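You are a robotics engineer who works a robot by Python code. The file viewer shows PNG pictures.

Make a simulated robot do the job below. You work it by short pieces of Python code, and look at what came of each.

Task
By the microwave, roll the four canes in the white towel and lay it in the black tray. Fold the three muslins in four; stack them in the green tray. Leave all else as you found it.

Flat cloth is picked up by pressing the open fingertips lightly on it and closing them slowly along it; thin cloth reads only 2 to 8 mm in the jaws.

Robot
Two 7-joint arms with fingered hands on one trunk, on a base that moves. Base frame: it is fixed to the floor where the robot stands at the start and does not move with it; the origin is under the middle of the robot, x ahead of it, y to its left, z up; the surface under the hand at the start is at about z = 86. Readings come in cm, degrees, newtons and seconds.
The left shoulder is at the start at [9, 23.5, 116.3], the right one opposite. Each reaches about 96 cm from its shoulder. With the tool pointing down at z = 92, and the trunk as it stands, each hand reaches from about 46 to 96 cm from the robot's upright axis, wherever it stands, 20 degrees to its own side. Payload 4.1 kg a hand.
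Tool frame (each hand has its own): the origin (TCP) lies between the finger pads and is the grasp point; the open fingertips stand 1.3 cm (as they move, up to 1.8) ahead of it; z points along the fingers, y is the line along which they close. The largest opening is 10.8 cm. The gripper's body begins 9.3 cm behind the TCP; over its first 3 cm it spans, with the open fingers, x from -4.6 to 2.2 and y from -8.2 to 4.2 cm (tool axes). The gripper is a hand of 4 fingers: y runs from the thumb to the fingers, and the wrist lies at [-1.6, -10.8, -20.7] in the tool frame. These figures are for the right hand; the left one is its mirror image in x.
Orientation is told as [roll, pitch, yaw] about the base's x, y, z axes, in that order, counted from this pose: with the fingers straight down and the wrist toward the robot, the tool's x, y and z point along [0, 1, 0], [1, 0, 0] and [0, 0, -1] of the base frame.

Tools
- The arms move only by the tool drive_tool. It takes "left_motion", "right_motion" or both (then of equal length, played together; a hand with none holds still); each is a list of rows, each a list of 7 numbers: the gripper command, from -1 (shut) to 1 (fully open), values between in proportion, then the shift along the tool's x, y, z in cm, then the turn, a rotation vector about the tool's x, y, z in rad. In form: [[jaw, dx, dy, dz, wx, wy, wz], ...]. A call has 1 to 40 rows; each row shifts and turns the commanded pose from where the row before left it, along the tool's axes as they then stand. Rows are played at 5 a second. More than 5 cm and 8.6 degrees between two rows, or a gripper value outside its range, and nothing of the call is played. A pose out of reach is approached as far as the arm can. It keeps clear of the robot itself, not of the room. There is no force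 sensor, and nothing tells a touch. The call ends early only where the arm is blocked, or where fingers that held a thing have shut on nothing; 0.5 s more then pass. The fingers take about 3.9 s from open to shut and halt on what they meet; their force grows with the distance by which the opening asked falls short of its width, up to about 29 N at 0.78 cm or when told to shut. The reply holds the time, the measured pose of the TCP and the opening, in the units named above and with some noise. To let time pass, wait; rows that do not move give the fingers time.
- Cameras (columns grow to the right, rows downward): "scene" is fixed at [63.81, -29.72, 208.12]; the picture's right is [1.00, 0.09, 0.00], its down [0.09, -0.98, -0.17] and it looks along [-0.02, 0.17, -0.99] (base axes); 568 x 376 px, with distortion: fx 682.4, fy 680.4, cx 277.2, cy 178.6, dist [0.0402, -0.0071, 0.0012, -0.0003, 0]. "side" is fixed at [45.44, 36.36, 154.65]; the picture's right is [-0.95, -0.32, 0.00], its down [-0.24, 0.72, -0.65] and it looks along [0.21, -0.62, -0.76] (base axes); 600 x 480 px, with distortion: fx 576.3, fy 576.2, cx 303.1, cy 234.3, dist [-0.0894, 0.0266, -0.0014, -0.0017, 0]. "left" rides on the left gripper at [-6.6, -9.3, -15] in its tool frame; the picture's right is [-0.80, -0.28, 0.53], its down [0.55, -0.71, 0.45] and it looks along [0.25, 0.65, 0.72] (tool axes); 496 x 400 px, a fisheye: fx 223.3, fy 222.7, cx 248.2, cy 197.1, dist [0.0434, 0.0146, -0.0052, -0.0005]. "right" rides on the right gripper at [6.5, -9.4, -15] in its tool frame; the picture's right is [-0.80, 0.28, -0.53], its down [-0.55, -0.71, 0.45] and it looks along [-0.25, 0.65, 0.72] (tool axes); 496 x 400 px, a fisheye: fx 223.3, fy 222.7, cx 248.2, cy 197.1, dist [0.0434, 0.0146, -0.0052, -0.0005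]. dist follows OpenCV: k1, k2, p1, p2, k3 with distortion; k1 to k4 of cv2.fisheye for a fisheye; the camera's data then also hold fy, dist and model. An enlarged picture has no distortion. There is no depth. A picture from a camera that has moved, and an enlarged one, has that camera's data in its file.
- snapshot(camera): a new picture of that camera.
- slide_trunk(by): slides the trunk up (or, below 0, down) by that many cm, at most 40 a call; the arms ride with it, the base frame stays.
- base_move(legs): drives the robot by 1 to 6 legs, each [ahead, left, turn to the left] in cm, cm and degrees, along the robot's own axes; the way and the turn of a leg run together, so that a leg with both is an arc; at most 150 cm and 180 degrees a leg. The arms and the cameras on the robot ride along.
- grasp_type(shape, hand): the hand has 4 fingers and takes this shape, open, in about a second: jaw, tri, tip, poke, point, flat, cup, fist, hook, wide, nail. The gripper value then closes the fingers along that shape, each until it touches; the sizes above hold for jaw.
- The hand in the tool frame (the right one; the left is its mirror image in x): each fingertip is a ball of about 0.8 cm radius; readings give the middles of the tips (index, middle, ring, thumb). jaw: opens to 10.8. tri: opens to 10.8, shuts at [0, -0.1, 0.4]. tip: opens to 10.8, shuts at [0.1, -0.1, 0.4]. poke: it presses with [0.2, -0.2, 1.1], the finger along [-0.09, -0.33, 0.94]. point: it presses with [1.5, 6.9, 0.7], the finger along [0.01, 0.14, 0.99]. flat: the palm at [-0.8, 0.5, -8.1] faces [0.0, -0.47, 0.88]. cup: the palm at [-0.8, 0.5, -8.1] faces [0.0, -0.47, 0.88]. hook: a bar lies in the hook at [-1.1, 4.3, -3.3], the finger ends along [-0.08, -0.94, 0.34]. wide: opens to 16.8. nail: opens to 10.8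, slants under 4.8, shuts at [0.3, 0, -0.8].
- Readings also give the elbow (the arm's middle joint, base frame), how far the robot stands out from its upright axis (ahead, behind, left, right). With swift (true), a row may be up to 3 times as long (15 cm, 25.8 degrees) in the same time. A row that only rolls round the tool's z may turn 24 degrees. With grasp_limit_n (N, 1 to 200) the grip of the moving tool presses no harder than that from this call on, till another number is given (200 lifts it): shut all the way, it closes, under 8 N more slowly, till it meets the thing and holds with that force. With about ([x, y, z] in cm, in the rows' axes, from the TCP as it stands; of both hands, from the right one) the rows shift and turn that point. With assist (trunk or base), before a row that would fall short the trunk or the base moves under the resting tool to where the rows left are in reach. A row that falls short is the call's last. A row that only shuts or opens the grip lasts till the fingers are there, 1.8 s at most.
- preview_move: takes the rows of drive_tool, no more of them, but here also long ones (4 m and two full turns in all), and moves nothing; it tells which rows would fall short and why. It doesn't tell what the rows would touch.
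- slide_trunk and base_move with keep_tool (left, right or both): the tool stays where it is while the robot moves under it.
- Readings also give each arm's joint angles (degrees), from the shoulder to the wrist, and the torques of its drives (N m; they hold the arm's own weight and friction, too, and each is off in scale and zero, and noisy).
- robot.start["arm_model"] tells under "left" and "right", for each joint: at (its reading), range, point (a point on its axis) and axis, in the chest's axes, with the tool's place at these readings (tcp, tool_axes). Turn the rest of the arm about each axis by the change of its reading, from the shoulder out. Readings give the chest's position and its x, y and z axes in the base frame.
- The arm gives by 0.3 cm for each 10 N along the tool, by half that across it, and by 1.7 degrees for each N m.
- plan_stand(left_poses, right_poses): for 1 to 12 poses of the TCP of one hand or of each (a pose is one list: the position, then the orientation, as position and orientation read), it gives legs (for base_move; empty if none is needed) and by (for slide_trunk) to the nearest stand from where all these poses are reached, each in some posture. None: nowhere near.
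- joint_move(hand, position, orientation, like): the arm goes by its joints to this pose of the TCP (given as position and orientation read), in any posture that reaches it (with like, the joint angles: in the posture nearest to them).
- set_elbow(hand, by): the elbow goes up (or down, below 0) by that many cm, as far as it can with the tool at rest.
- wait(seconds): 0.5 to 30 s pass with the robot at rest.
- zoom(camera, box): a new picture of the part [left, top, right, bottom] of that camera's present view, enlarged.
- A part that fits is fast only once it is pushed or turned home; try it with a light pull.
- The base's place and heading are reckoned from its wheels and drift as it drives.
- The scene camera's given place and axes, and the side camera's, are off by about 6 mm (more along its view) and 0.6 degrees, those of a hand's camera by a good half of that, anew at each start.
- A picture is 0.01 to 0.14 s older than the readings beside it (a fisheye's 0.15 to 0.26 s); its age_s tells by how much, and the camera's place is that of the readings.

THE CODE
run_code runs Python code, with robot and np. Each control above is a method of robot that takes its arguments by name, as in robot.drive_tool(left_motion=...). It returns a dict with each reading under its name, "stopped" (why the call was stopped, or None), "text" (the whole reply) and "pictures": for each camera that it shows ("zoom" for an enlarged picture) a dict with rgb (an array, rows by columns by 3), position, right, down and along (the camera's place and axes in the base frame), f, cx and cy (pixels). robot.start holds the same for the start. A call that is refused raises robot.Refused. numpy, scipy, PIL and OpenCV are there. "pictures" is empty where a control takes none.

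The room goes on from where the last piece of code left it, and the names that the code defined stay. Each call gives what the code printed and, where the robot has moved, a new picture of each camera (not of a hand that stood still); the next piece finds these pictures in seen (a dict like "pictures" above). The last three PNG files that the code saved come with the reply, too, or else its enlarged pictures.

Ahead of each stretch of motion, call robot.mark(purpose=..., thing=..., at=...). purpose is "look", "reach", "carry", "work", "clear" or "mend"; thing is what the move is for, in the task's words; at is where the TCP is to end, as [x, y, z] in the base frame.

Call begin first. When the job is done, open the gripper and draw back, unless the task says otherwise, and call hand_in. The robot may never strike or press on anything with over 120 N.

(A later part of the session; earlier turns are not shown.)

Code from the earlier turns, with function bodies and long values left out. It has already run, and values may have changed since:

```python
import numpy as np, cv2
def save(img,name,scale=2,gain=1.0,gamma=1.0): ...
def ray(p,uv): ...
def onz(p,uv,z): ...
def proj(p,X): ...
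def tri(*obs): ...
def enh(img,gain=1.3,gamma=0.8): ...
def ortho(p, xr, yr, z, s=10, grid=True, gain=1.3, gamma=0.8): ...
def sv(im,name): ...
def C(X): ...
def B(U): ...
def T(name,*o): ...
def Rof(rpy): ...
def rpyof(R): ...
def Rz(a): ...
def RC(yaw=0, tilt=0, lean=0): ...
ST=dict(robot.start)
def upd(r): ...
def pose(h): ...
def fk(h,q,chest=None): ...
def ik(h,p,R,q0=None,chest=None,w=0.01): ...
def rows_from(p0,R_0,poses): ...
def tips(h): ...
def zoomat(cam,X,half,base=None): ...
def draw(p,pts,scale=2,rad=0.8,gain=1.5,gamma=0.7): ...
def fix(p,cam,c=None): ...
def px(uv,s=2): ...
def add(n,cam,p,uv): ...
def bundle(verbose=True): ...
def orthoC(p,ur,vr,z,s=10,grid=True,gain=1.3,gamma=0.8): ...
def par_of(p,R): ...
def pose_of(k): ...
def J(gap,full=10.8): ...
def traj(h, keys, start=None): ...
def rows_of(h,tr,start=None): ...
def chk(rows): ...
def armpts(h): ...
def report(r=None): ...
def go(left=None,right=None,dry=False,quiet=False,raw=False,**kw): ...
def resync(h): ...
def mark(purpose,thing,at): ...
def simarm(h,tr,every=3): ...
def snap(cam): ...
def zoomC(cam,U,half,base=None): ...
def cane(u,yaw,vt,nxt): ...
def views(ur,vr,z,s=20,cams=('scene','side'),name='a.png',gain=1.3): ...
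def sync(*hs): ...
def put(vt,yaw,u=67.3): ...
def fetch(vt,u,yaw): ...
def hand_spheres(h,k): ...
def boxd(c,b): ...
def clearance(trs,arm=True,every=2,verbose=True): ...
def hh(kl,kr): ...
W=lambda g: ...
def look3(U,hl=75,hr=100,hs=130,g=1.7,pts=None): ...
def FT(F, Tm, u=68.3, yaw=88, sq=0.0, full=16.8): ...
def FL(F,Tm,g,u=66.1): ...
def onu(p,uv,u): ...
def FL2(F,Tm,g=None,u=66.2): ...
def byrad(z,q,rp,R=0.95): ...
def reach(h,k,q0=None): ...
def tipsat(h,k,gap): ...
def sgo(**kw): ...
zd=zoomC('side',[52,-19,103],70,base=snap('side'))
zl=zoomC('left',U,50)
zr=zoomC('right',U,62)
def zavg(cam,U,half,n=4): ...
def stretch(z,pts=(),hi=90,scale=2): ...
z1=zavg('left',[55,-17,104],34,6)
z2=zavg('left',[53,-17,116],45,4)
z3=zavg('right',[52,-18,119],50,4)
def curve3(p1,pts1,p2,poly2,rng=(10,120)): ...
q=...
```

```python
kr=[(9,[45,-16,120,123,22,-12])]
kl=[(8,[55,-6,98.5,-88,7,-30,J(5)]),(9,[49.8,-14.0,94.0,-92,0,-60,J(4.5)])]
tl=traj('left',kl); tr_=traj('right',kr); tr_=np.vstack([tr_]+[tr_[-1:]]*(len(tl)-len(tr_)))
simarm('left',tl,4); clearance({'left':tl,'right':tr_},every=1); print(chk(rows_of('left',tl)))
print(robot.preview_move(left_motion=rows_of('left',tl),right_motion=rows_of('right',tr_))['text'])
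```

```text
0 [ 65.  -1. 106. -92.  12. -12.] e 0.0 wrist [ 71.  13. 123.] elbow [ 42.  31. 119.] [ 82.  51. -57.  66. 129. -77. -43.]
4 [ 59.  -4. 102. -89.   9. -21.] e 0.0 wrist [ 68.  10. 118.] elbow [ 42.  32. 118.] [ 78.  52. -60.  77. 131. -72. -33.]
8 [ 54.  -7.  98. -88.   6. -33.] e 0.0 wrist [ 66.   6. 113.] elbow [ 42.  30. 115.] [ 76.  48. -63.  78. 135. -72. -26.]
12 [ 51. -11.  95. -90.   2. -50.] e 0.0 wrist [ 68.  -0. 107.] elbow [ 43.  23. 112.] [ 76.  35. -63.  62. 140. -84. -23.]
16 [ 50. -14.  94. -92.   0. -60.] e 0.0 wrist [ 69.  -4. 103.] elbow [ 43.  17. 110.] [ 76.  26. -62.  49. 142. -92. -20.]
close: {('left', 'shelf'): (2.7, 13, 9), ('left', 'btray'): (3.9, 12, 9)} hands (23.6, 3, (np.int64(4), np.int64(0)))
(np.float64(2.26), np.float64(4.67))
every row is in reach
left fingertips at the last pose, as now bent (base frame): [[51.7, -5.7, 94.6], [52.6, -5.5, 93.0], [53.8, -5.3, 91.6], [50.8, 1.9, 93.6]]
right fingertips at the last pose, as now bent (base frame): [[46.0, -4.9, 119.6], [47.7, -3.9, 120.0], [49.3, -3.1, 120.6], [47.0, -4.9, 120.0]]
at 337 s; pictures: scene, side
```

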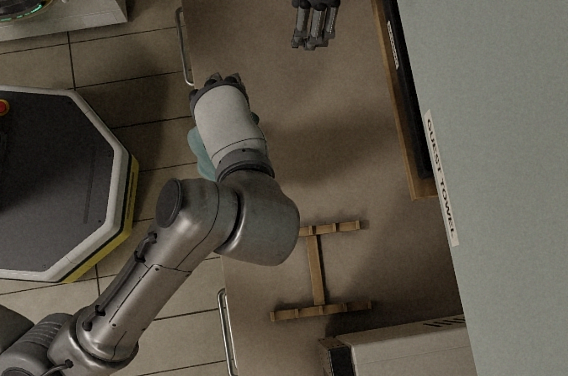

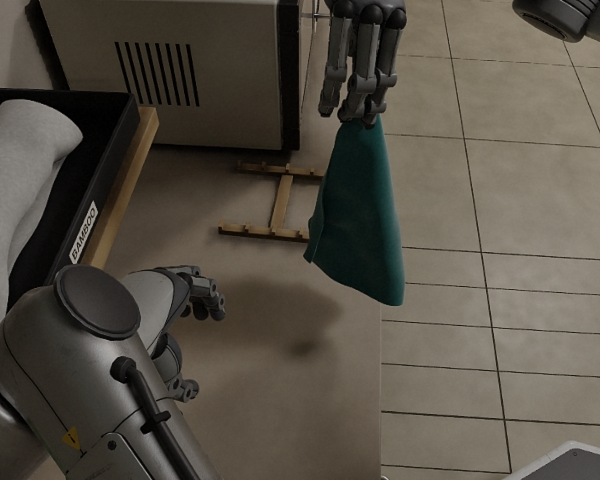

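```python
kl=[(8,[54.5,-6,98.5,-86,7,-30,J(5)]),(9,[49.6,-14.0,94.0,-89,0,-60,J(4.5)])]
mark('reach','teal muslin, second corner',[49.6,-14,94])
sgo(left=kl,right=kr)
U=[47.5,-15,97.5]
zd=zavg('side',U,60,2); zl=zavg('left',U,90,2); zs=zavg('scene',U,50,2)
sv(stretch(zd,tips('left'),hi=140),'a.png'); sv(stretch(zl,tips('left'),hi=140),'b.png'); sv(stretch(zs,tips('left'),hi=140),'c.png')
```

```text
t 341.1 wall 21.3 stopped None
left [ 49.5 -14.   94.  -88.8   0.2 -59.9] err [-0.06 -0.04  0.04  0.2   0.2   0.1 ] gap 4.63 elbow [ 43.  20. 110.] q [74.3, 30.4, -62.4, 57.1, 143.7, -85.5, -17.7]
right [ 44.9 -16.  120.  122.9  21.9 -12.2] err [-0.08  0.01  0.04 -0.1  -0.1  -0.2 ] gap 0.0 elbow [ 25. -47. 119.] q [82.3, 41.3, -32.3, 83.6, 138.9, -93.8, -60.0]
at 342 s; pictures: scene, right, left, side, a.png, b.png, c.png
```

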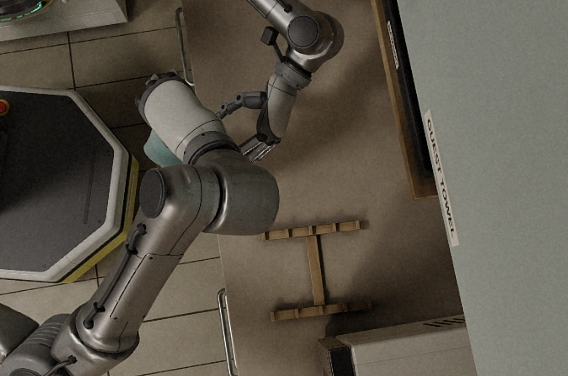

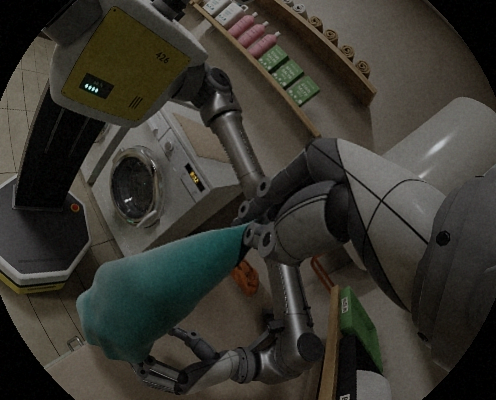

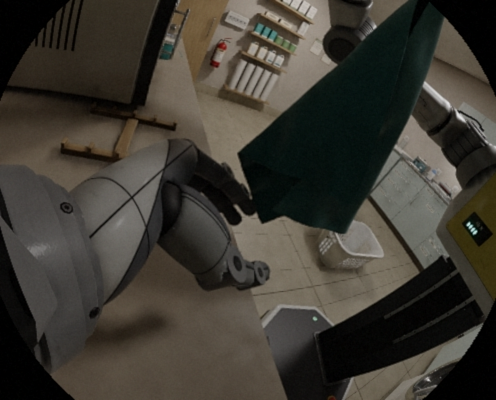

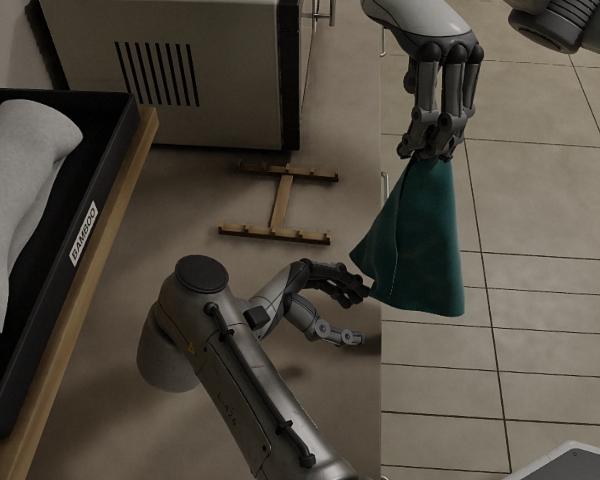

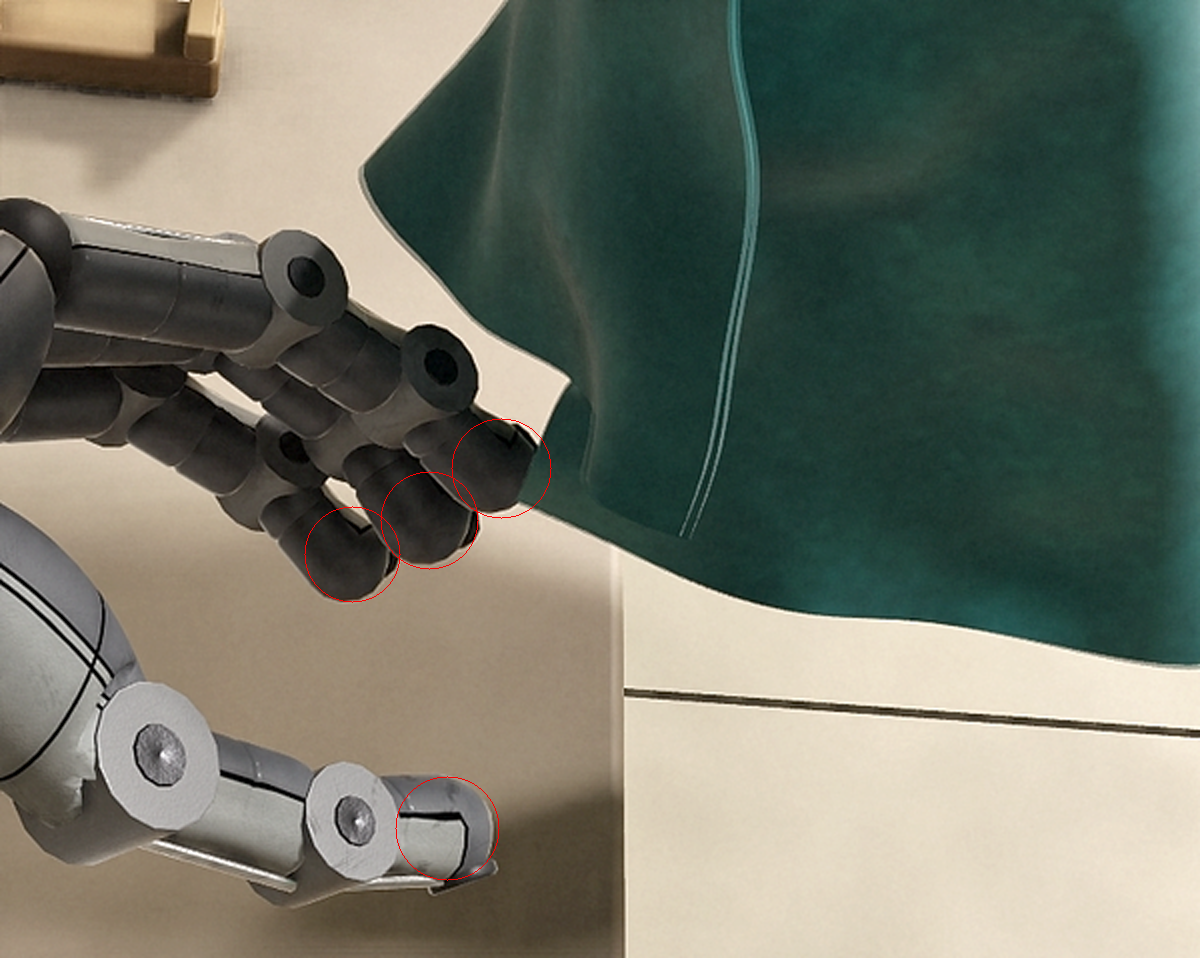

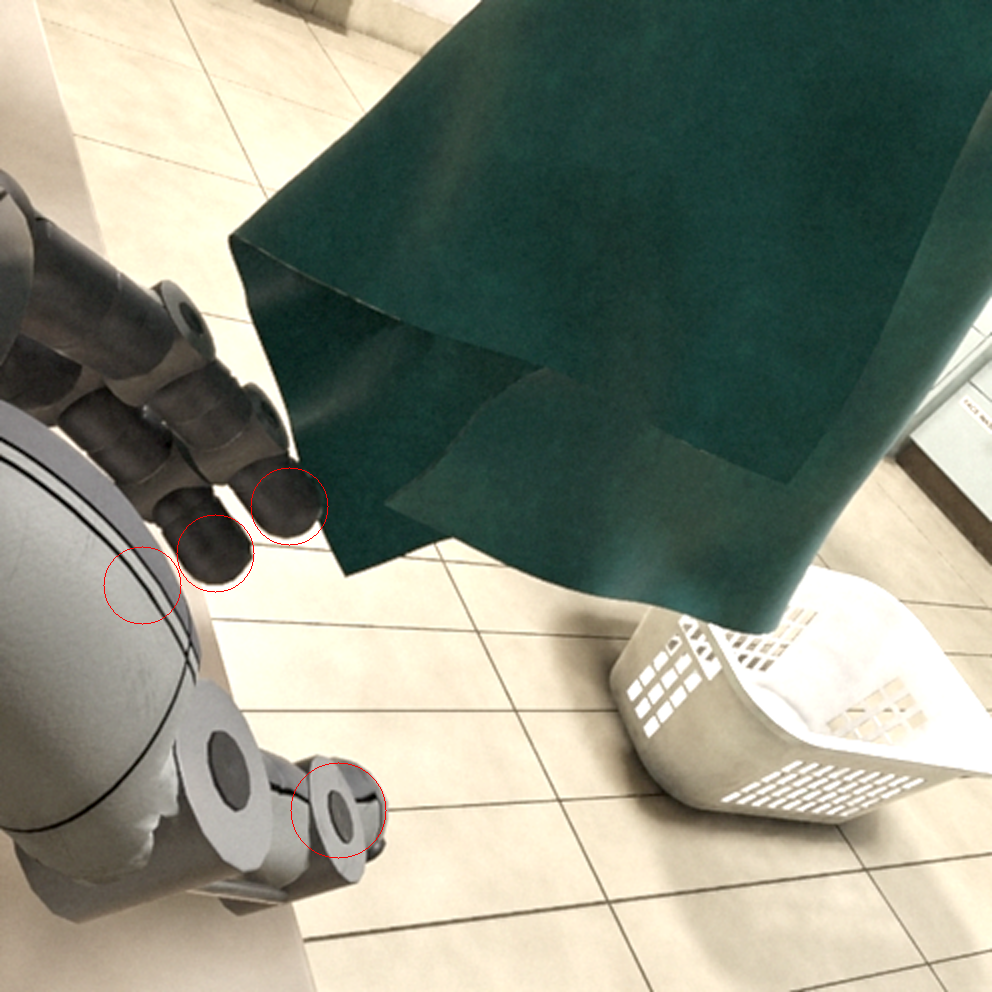

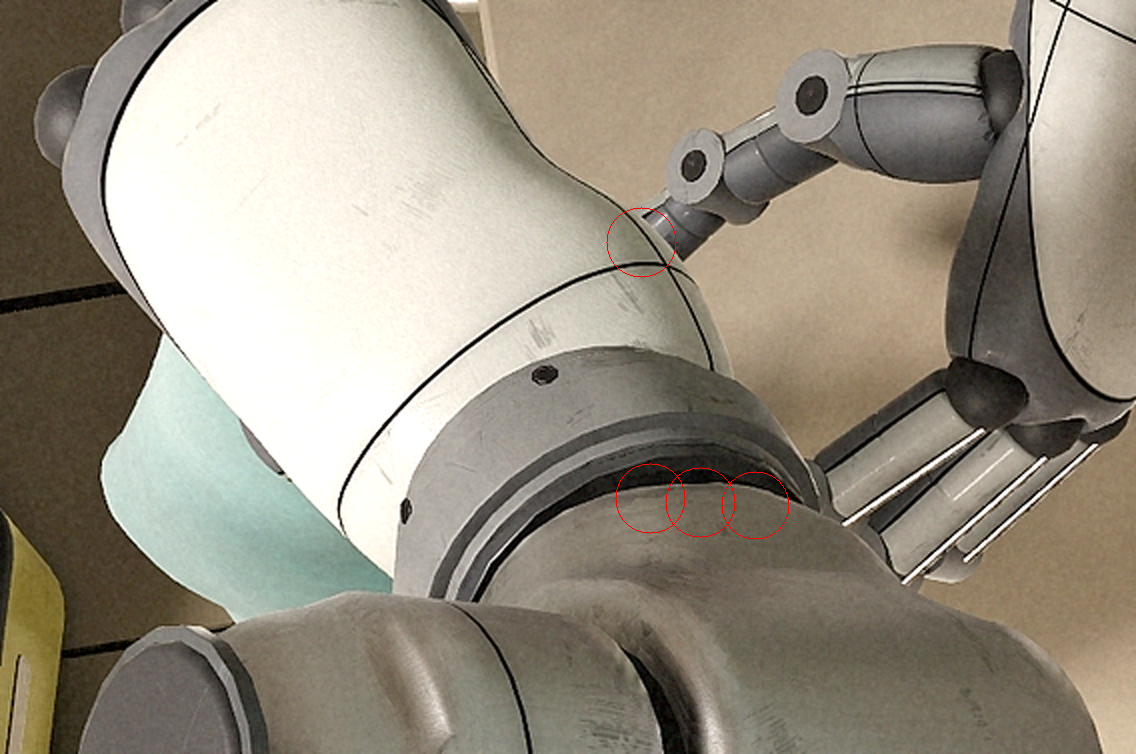

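```python
zd=zavg('side',U,60,1); zl=zavg('left',U,90,1)
sv(stretch(zd,tips('left'),hi=140),'a.png'); sv(stretch(zl,tips('left'),hi=140),'b.png')
T('B2',(zd,px([513,497])),(zl,px([385,503])))
curve3(zl,[(420,521),(455,538),(520,570),(600,595)],zd,[(500,492),(610,543),(700,585),(780,610),(900,620),(1000,635)],rng=(8,40))
T('B1',(zd,px([688,537])),(zl,px([788,484])))
T('flap kink',(zd,px([362,172])),(zl,px([232,238])))
curve3(zl,[(300,275),(400,320),(480,350),(545,368),(650,425)],zd,[(362,172),(420,260),(480,325),(570,378),(590,490),(688,537)],rng=(8,40))
print(C(tips('left')).round(1))
```

```text
B2 [50.88 -2.99 96.94] ctr [ 48.72 -14.96  96.94] [0.02, 0.02]
(420, 521) [ 48.1 -14.6  97. ] px err 0.3
(455, 538) [ 47.4 -14.3  96.9] px err 0.2
(520, 570) [ 46.2 -13.8  96.9] px err 0.5
(600, 595) [ 44.6 -13.2  97. ] px err 0.1
B1 [ 47.93   0.29 101.92] ctr [ 46.64 -11.07 101.92] [0.01, 0.01]
flap kink [54.52 -6.92 98.72] ctr [ 51.33 -19.64  98.72] [0.01, 0.01]
(300, 275) [ 50.6 -18.   99.2] px err 0.3
(400, 320) [ 49.7 -16.2  99.9] px err 0.6
(480, 350) [ 48.8 -15.2 100.3] px err 0.4
(545, 368) [ 48.2 -14.4 100.8] px err 0.7
(650, 425) [ 48.  -12.4 101.5] px err 0.9
[[ 48.8 -17.2  94.4]
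 [ 49.8 -17.1  92.9]
 [ 51.  -17.1  91.8]
 [ 49.4 -11.   93.7]]
at 342 s; pictures: a.png, b.png
```

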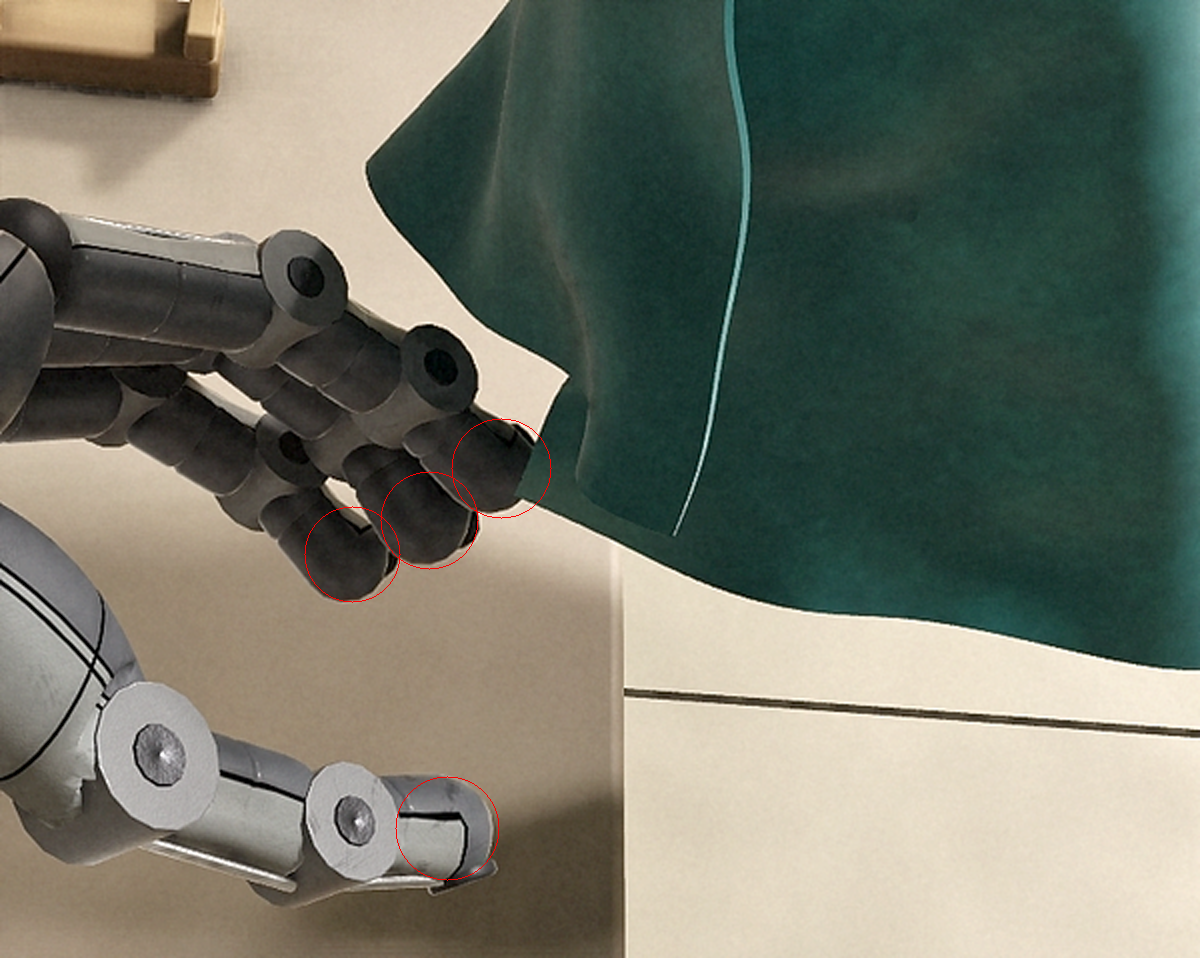

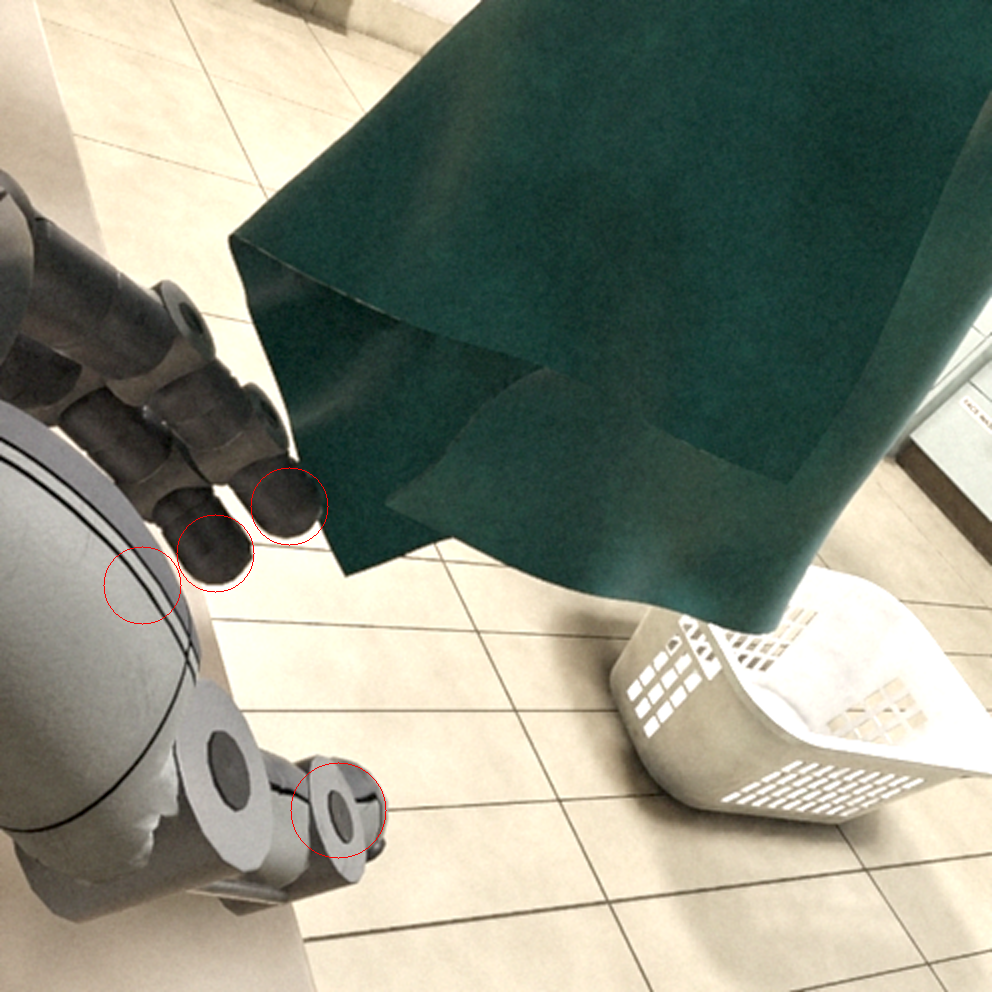

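```python
kl=[(3,[48.3,-14.4,95.3,-90,0,-72,J(3.6)]),(5,[47.75,-14.5,98.15,-91,0,-80,J(3.2)])]
tl=traj('left',kl); simarm('left',tl,4); clearance({'left':tl},every=1); print(chk(rows_of('left',tl)))
mark('reach','teal muslin, second corner',[47.75,-14.5,98.15])
sgo(left=kl)
zd=zavg('side',U,60,1); zl=zavg('left',U,90,1)
sv(stretch(zd,tips('left'),hi=140),'a.png'); sv(stretch(zl,tips('left'),hi=140),'b.png'); print(C(tips('left')).round(1))
```

```text
0 [ 49. -14.  94. -89.   0. -63.] e 0.0 wrist [ 68.  -3. 102.] elbow [ 43.  19. 110.] [ 74.  28. -62.  53. 145. -89. -17.]
4 [ 48. -14.  97. -91.   0. -77.] e 0.0 wrist [ 69.  -4. 100.] elbow [ 43.  17. 108.] [ 73.  24. -59.  45. 151. -97. -11.]
7 [ 48. -14.  98. -91.   0. -80.] e 0.0 wrist [ 69.  -4. 100.] elbow [ 43.  16. 108.] [ 74.  24. -58.  44. 153. -99.  -9.]
close: {} hands (24.2, 7, (np.int64(4), np.int64(11)))
(np.float64(0.8), np.float64(5.27))
t 344.4 wall 13.7 stopped None
left [ 47.6 -14.5  98.2 -90.9   0.3 -79.9] err [-0.12 -0.03  0.02  0.1   0.3   0.1 ] gap 3.41 elbow [ 42.  18. 107.] q [70.6, 24.7, -51.5, 48.9, 148.2, -97.6, -5.2]
right [ 44.9 -16.  120.  122.9  21.9 -12.2] err [-0.07 -0.01  0.04 -0.1  -0.1  -0.2 ] gap 0.0 elbow [ 25. -47. 119.] q [82.4, 41.3, -32.3, 83.6, 138.9, -93.9, -60.0]
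[[ 47.1 -16.9  98.9]
 [ 47.4 -16.9  97.1]
 [ 48.  -17.   95.6]
 [ 47.3 -12.2  98.1]]
at 344 s; pictures: scene, left, side, a.png, b.png
```

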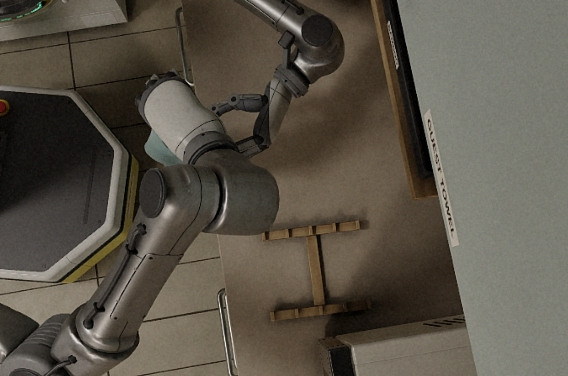

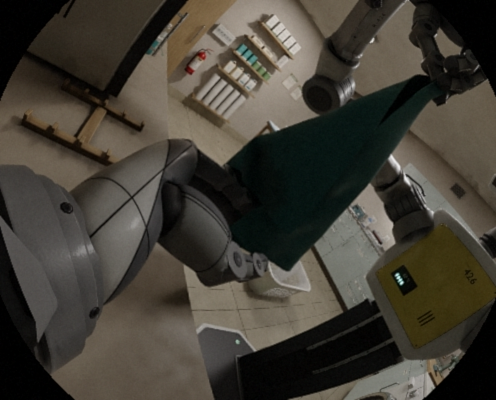

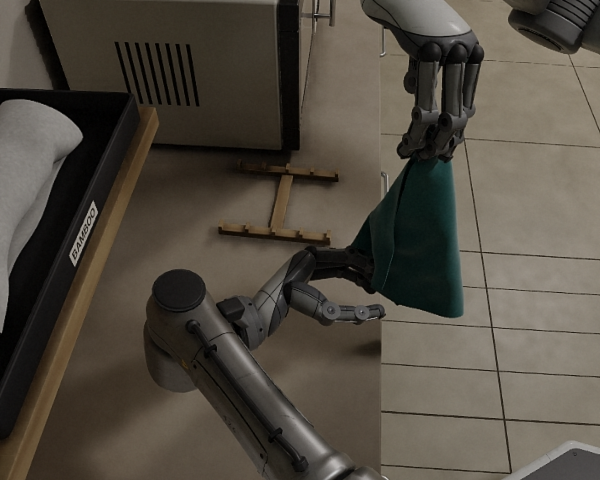

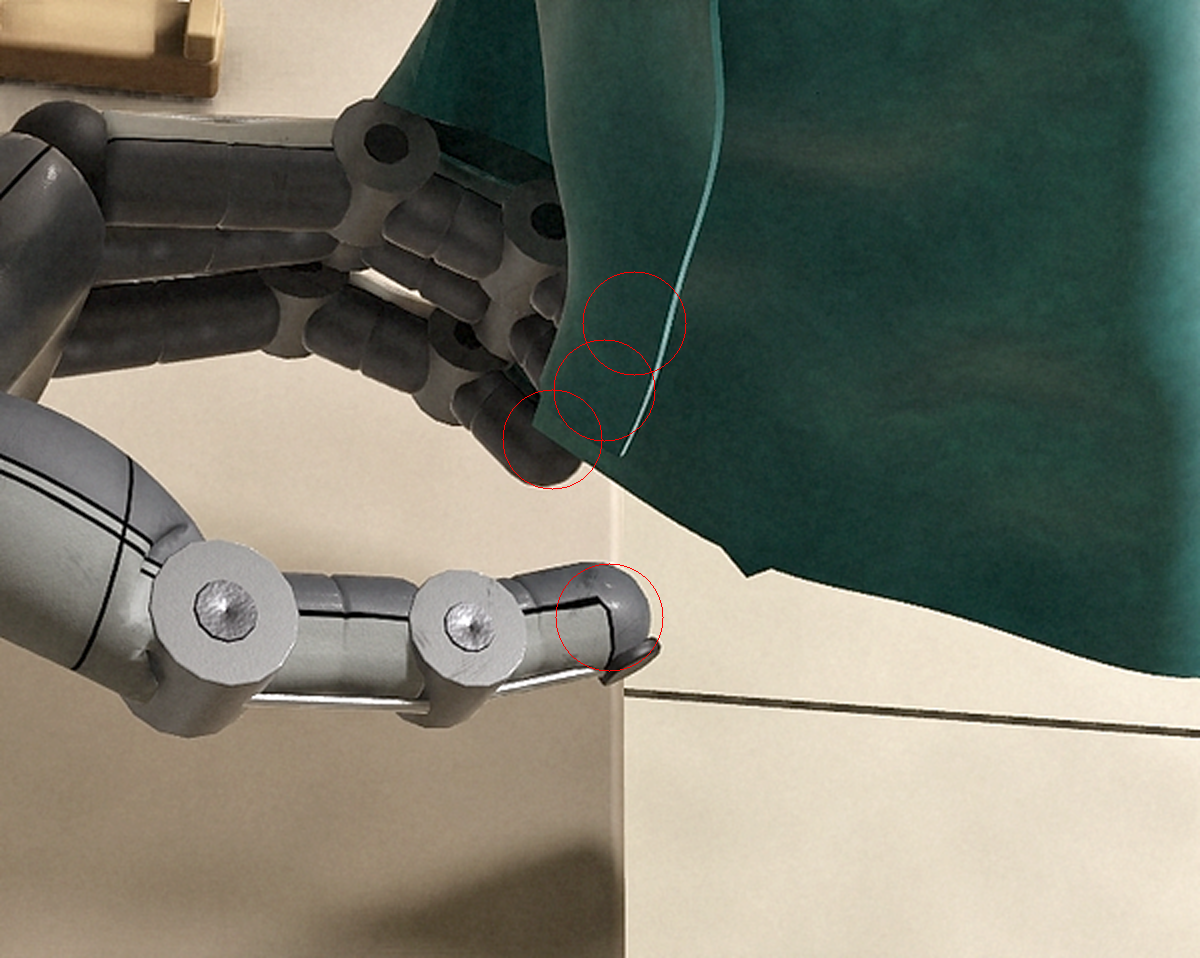

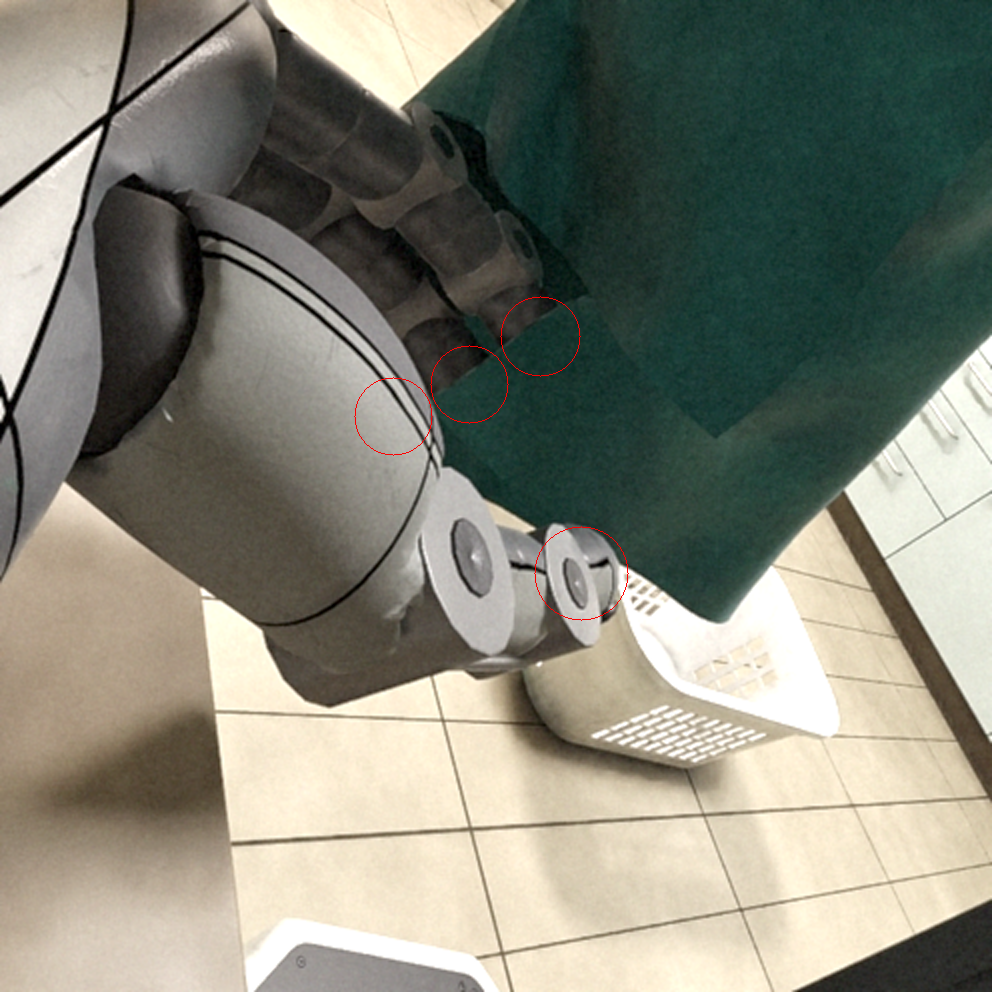

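```python
X=C(T('B2',(zd,px([532,425])),(zl,px([385,434]))))
mark('reach','teal muslin, second corner',[47.45,-15,98.2])
sgo(left=[(3,[47.45,-15.0,98.25,-91,0,-80,J(1.6)]),(3,[47.45,-15.0,98.25,-91,0,-80,-1]),(2,[47.45,-15.0,98.25,-91,0,-80,-1])],grasp_limit_n=200)
print(ST['left_fingertips'])
zd=zavg('side',U,60,1); zl=zavg('left',U,90,1)
sv(stretch(zd,tips('left'),hi=140),'a.png'); sv(stretch(zl,tips('left'),hi=140),'b.png')
```

```text
B2 [50.93 -4.99 95.56] ctr [ 48.3  -16.91  95.56] [0.31, 0.31]
t 348.2 wall 20.5 stopped None
left [ 47.3 -15.   98.3 -90.9   0.3 -79.9] err [-0.11 -0.01  0.09  0.1   0.3   0.1 ] gap 0.0 elbow [ 42.  17. 106.] q [69.8, 24.2, -49.4, 50.0, 146.5, -97.3, -3.8]
right [ 44.9 -16.  120.  122.9  21.9 -12.2] err [-0.07 -0.02 -0.04 -0.1  -0.1  -0.2 ] gap 0.0 elbow [ 25. -47. 119.] q [82.3, 41.3, -32.3, 83.6, 138.9, -93.8, -60.0]
[[-0.58, 1.03, 0.38], [0.83, 0.22, 0.42], [2.67, -0.05, 0.0], [-0.19, -0.35, 0.07]]
at 349 s; pictures: scene, left, side, a.png, b.png
```

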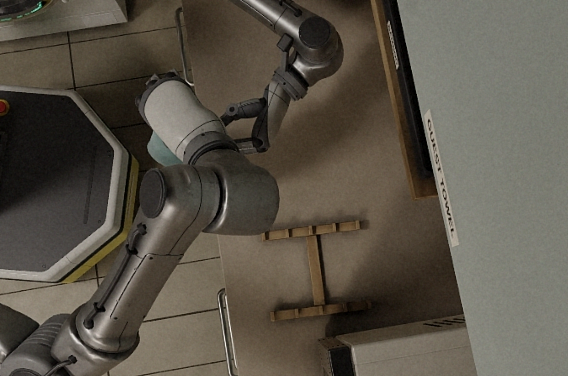

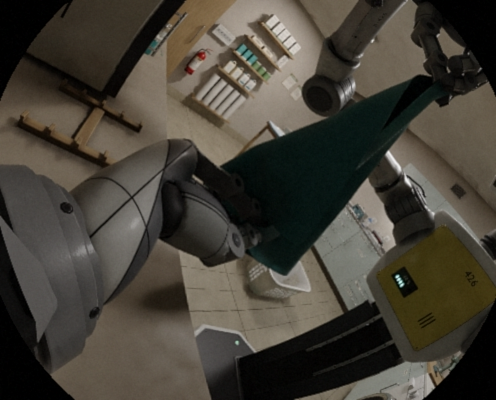

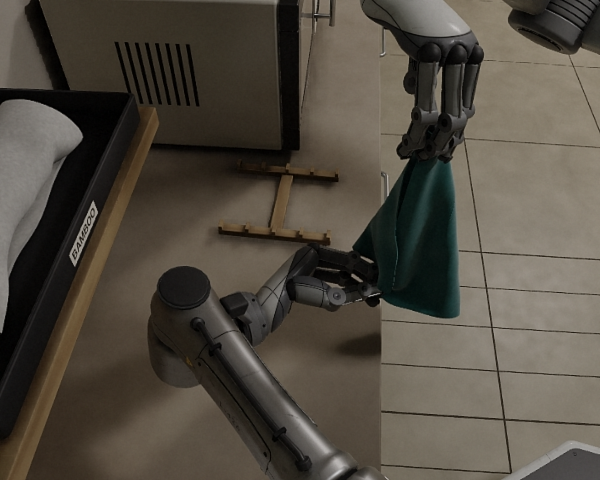

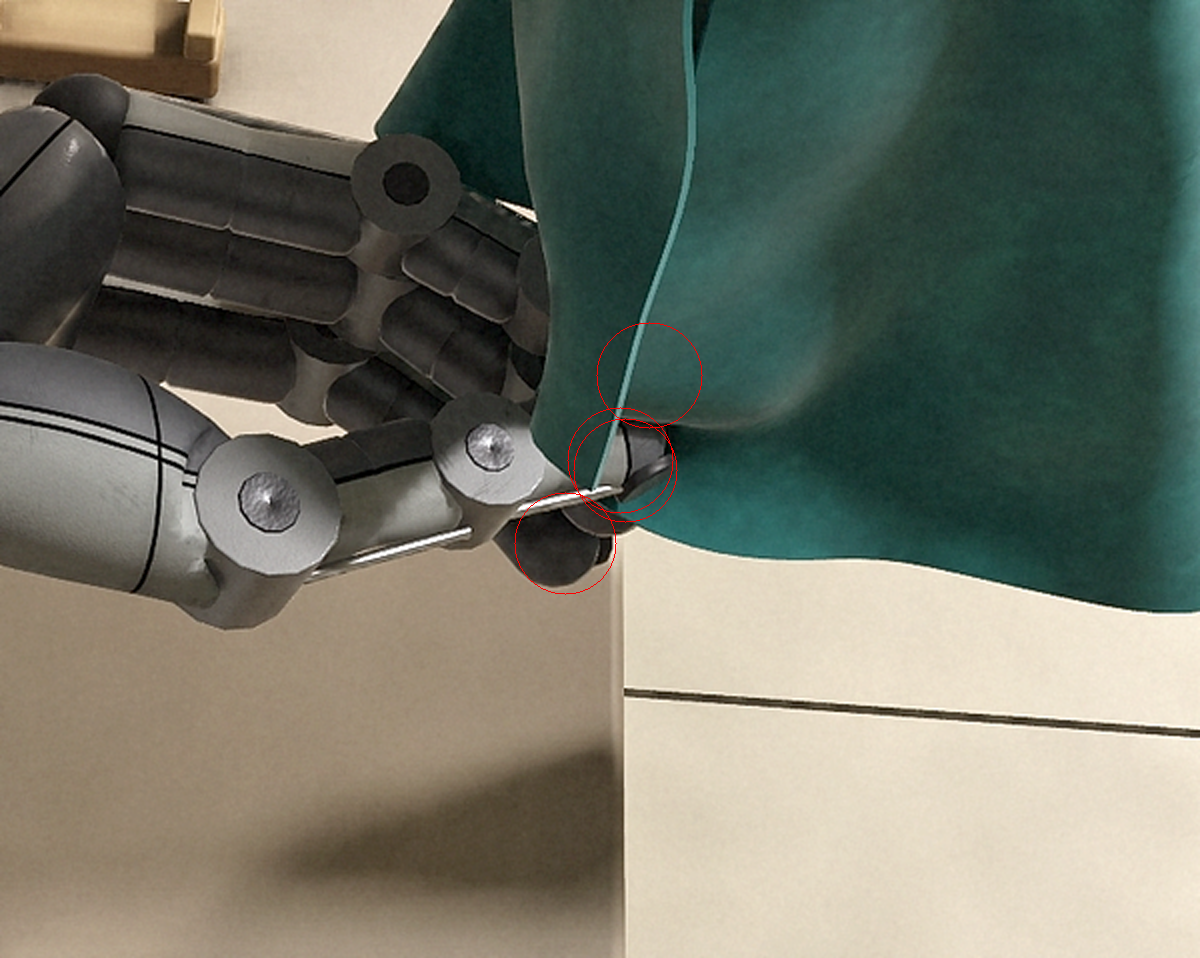

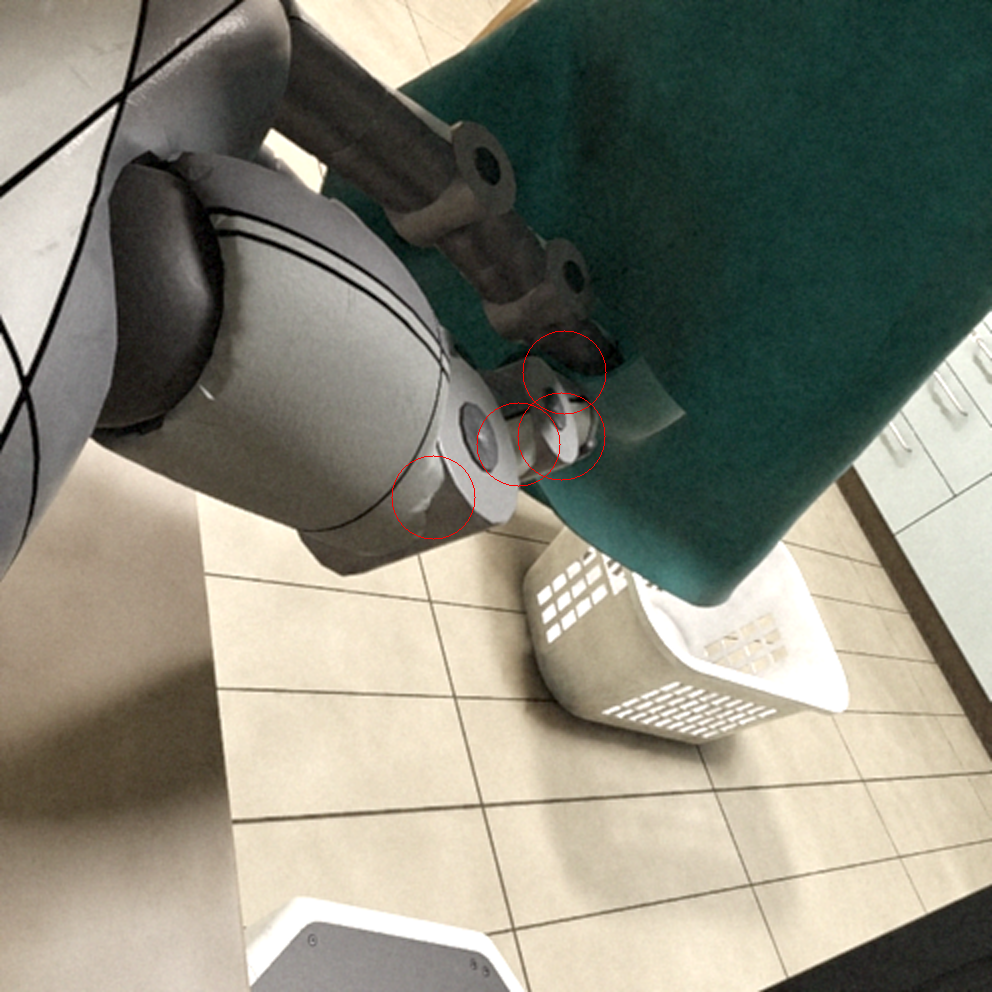

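```python
def spread(Rkeys,dirs,Lori,rad):
    # Rkeys: keys of the leading hand; dirs/Lori/rad per key for the other one
    kl=[]
    for (n,k),dv,o,r in zip(Rkeys,dirs,Lori,rad):
        dv=np.array(dv,float); dv/=np.linalg.norm(dv); kl.append((n,list(np.array(k[:3])+r*dv)+list(o)))
    return kl
kr=[(8,[45,-15,120,116,19,-14]),(8,[44.7,-10,119,103,13,-20]),(8,[44.5,-5,114,90,8,-25])]
kl=spread(kr,[(0.33,0.42,-0.84),(0.8,0.27,-0.52),(1,0,0)],[(-88,5,-48),(-88,8,-10),(-90,8,20)],[21.2,21,21])
print(kl)
tl=traj('left',kl); tr_=traj('right',kr)
print(np.linalg.norm(tl[:,:3]-tr_[:,:3],axis=1).round(1))
simarm('left',tl,4); simarm('right',tr_,8); clearance({'left':tl,'right':tr_},every=1); print(chk(rows_of('left',tl)))
print(robot.preview_move(left_motion=rows_of('left',tl),right_motion=rows_of('right',tr_))['text'])
```

```text
[(8, [np.float64(52.02805071275612), np.float64(-6.055208183764943), np.float64(102.1104163675299), -88, 5, -48]), (8, [np.float64(61.642061821434666), np.float64(-4.282054135265803), np.float64(107.98765981606746), -88, 8, -10]), (8, [np.float64(65.5), np.float64(-5.0), np.float64(114.0), -90, 8, 20])]
[21.8 21.7 21.5 21.3 21.3 21.3 21.3 21.2 21.  20.9 20.8 20.7 20.8 20.9
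 21.  21.  20.8 20.6 20.4 20.3 20.5 20.7 20.9 21. ]
0 [ 48. -15.  98. -91.   0. -79.] e 0.0 wrist [ 68.  -4. 101.] elbow [ 42.  17. 107.] [ 70.  24. -49.  48. 146. -98.  -5.]
4 [ 50.  -9. 100. -89.   3. -63.] e 0.0 wrist [ 69.   2. 108.] elbow [ 43.  24. 109.] [ 70.  35. -48.  63. 141. -92.  -9.]
8 [ 53.  -6. 103. -88.   5. -44.] e 0.0 wrist [ 68.   7. 116.] elbow [ 42.  30. 112.] [ 72.  44. -47.  74. 133. -86. -15.]
12 [ 58.  -5. 106. -88.   7. -24.] e 0.0 wrist [ 68.   9. 122.] elbow [ 42.  31. 116.] [ 75.  48. -46.  77. 123. -81. -22.]
16 [ 62.  -4. 109. -88.   8.  -6.] e 0.0 wrist [ 65.   9. 128.] elbow [ 42.  32. 118.] [ 78.  51. -47.  83. 112. -74. -25.]
20 [ 65.  -5. 113. -89.   8.  13.] e 0.0 wrist [ 61.   9. 131.] elbow [ 41.  34. 119.] [ 79.  54. -48.  92.  98. -66. -24.]
23 [ 66.  -5. 114. -90.   8.  20.] e 0.0 wrist [ 60.   8. 132.] elbow [ 41.  34. 120.] [ 80.  55. -48.  95.  93. -63. -24.]
0 [ 45. -16. 120. 123.  22. -12.] e 0.0 wrist [ 52. -32. 135.] elbow [ 26. -47. 119.] [ 82.  41. -32.  82. 139. -94. -61.]
8 [ 45. -15. 120. 115.  18. -14.] e 0.0 wrist [ 49. -31. 136.] elbow [ 24. -49. 119.] [ 82.  44. -34.  92. 133. -84. -54.]
16 [ 45.  -9. 119. 101.  12. -21.] e 0.0 wrist [ 42. -25. 136.] elbow [ 24. -49. 120.] [ 82.  46. -39. 111. 112. -67. -34.]
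23 [ 44.  -5. 114.  90.   8. -25.] e 0.0 wrist [ 37. -18. 132.] elbow [ 25. -47. 117.] [ 81.  42. -46. 123.  85. -63. -11.]
close: {('left', 'shelf'): (2.2, 4, 9), ('left', 'btray'): (3.1, 5, 9)} hands (10.7, 23, (np.int64(10), np.int64(0)))
(np.float64(1.83), np.float64(5.44))
every row is in reach
left fingertips at the last pose, as now bent (base frame): [[64.1, 9.5, 113.4], [65.7, 10.3, 113.8], [67.1, 11.4, 115.0], [64.5, 10.4, 114.0]]
right fingertips at the last pose, as now bent (base frame): [[43.2, 6.5, 113.1], [45.1, 6.3, 114.0], [46.7, 6.2, 115.1], [43.9, 5.9, 113.9]]
at 352 s; pictures: scene, side
```

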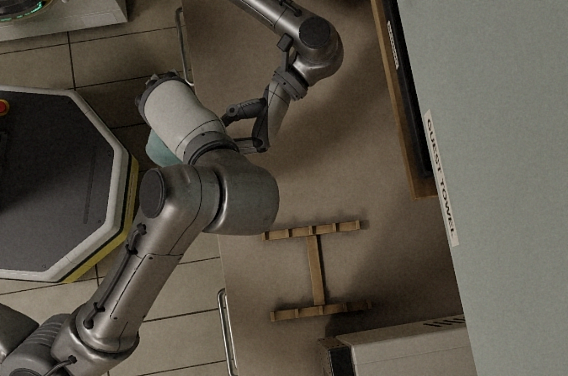

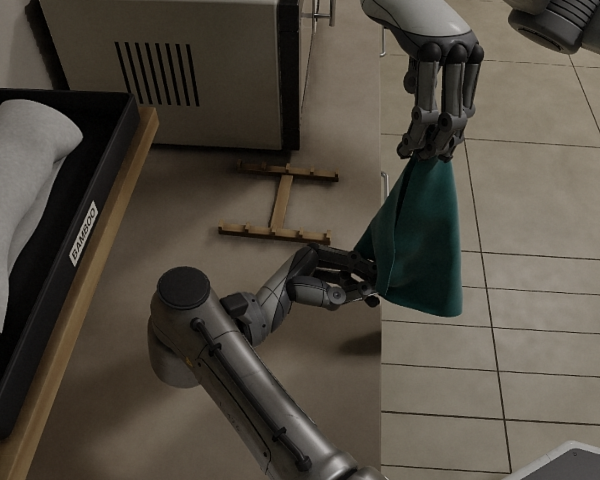

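```python
kl=spread(kr,[(0.28,0.42,-0.86),(0.78,0.27,-0.55),(1,0,0)],[(-85,5,-44),(-87,8,-8),(-90,8,20)],[21.2,21,21])
tl=traj('left',kl); clearance({'left':tl,'right':tr_},every=1); print(chk(rows_of('left',tl)))
mark('work','teal muslin',[65.5,-5,114])
sgo(left=kl,right=kr)
zd=zavg('side',[55,-5,103],170,1); zl=zavg('left',[54,-5,102],130,1); zr=zavg('right',[56,-5,102],130,1)
sv(stretch(zd,hi=170),'a.png'); sv(stretch(zl,hi=170),'b.png'); sv(stretch(zr,hi=170),'c.png')
```

```text
close: {('left', 'shelf'): (3.3, 3, 9)} hands (10.7, 23, (np.int64(10), np.int64(0)))
(np.float64(1.75), np.float64(6.16))
t 357.8 wall 50.5 stopped None
left [ 65.3  -4.8 114.1 -90.2   8.2  19.8] err [-0.22  0.18  0.11 -0.2   0.2  -0.2 ] gap 0.0 elbow [ 41.  35. 120.] q [79.8, 56.3, -48.6, 96.7, 93.4, -62.2, -23.5]
right [ 44.5  -4.9 114.   90.    8.2 -25.3] err [-0.04  0.11  0.03  0.    0.2  -0.3 ] gap 0.0 elbow [ 24. -49. 121.] q [85.7, 46.4, -53.0, 124.2, 86.4, -55.8, -9.3]
at 359 s; pictures: scene, right, left, side, a.png, b.png, c.png
```

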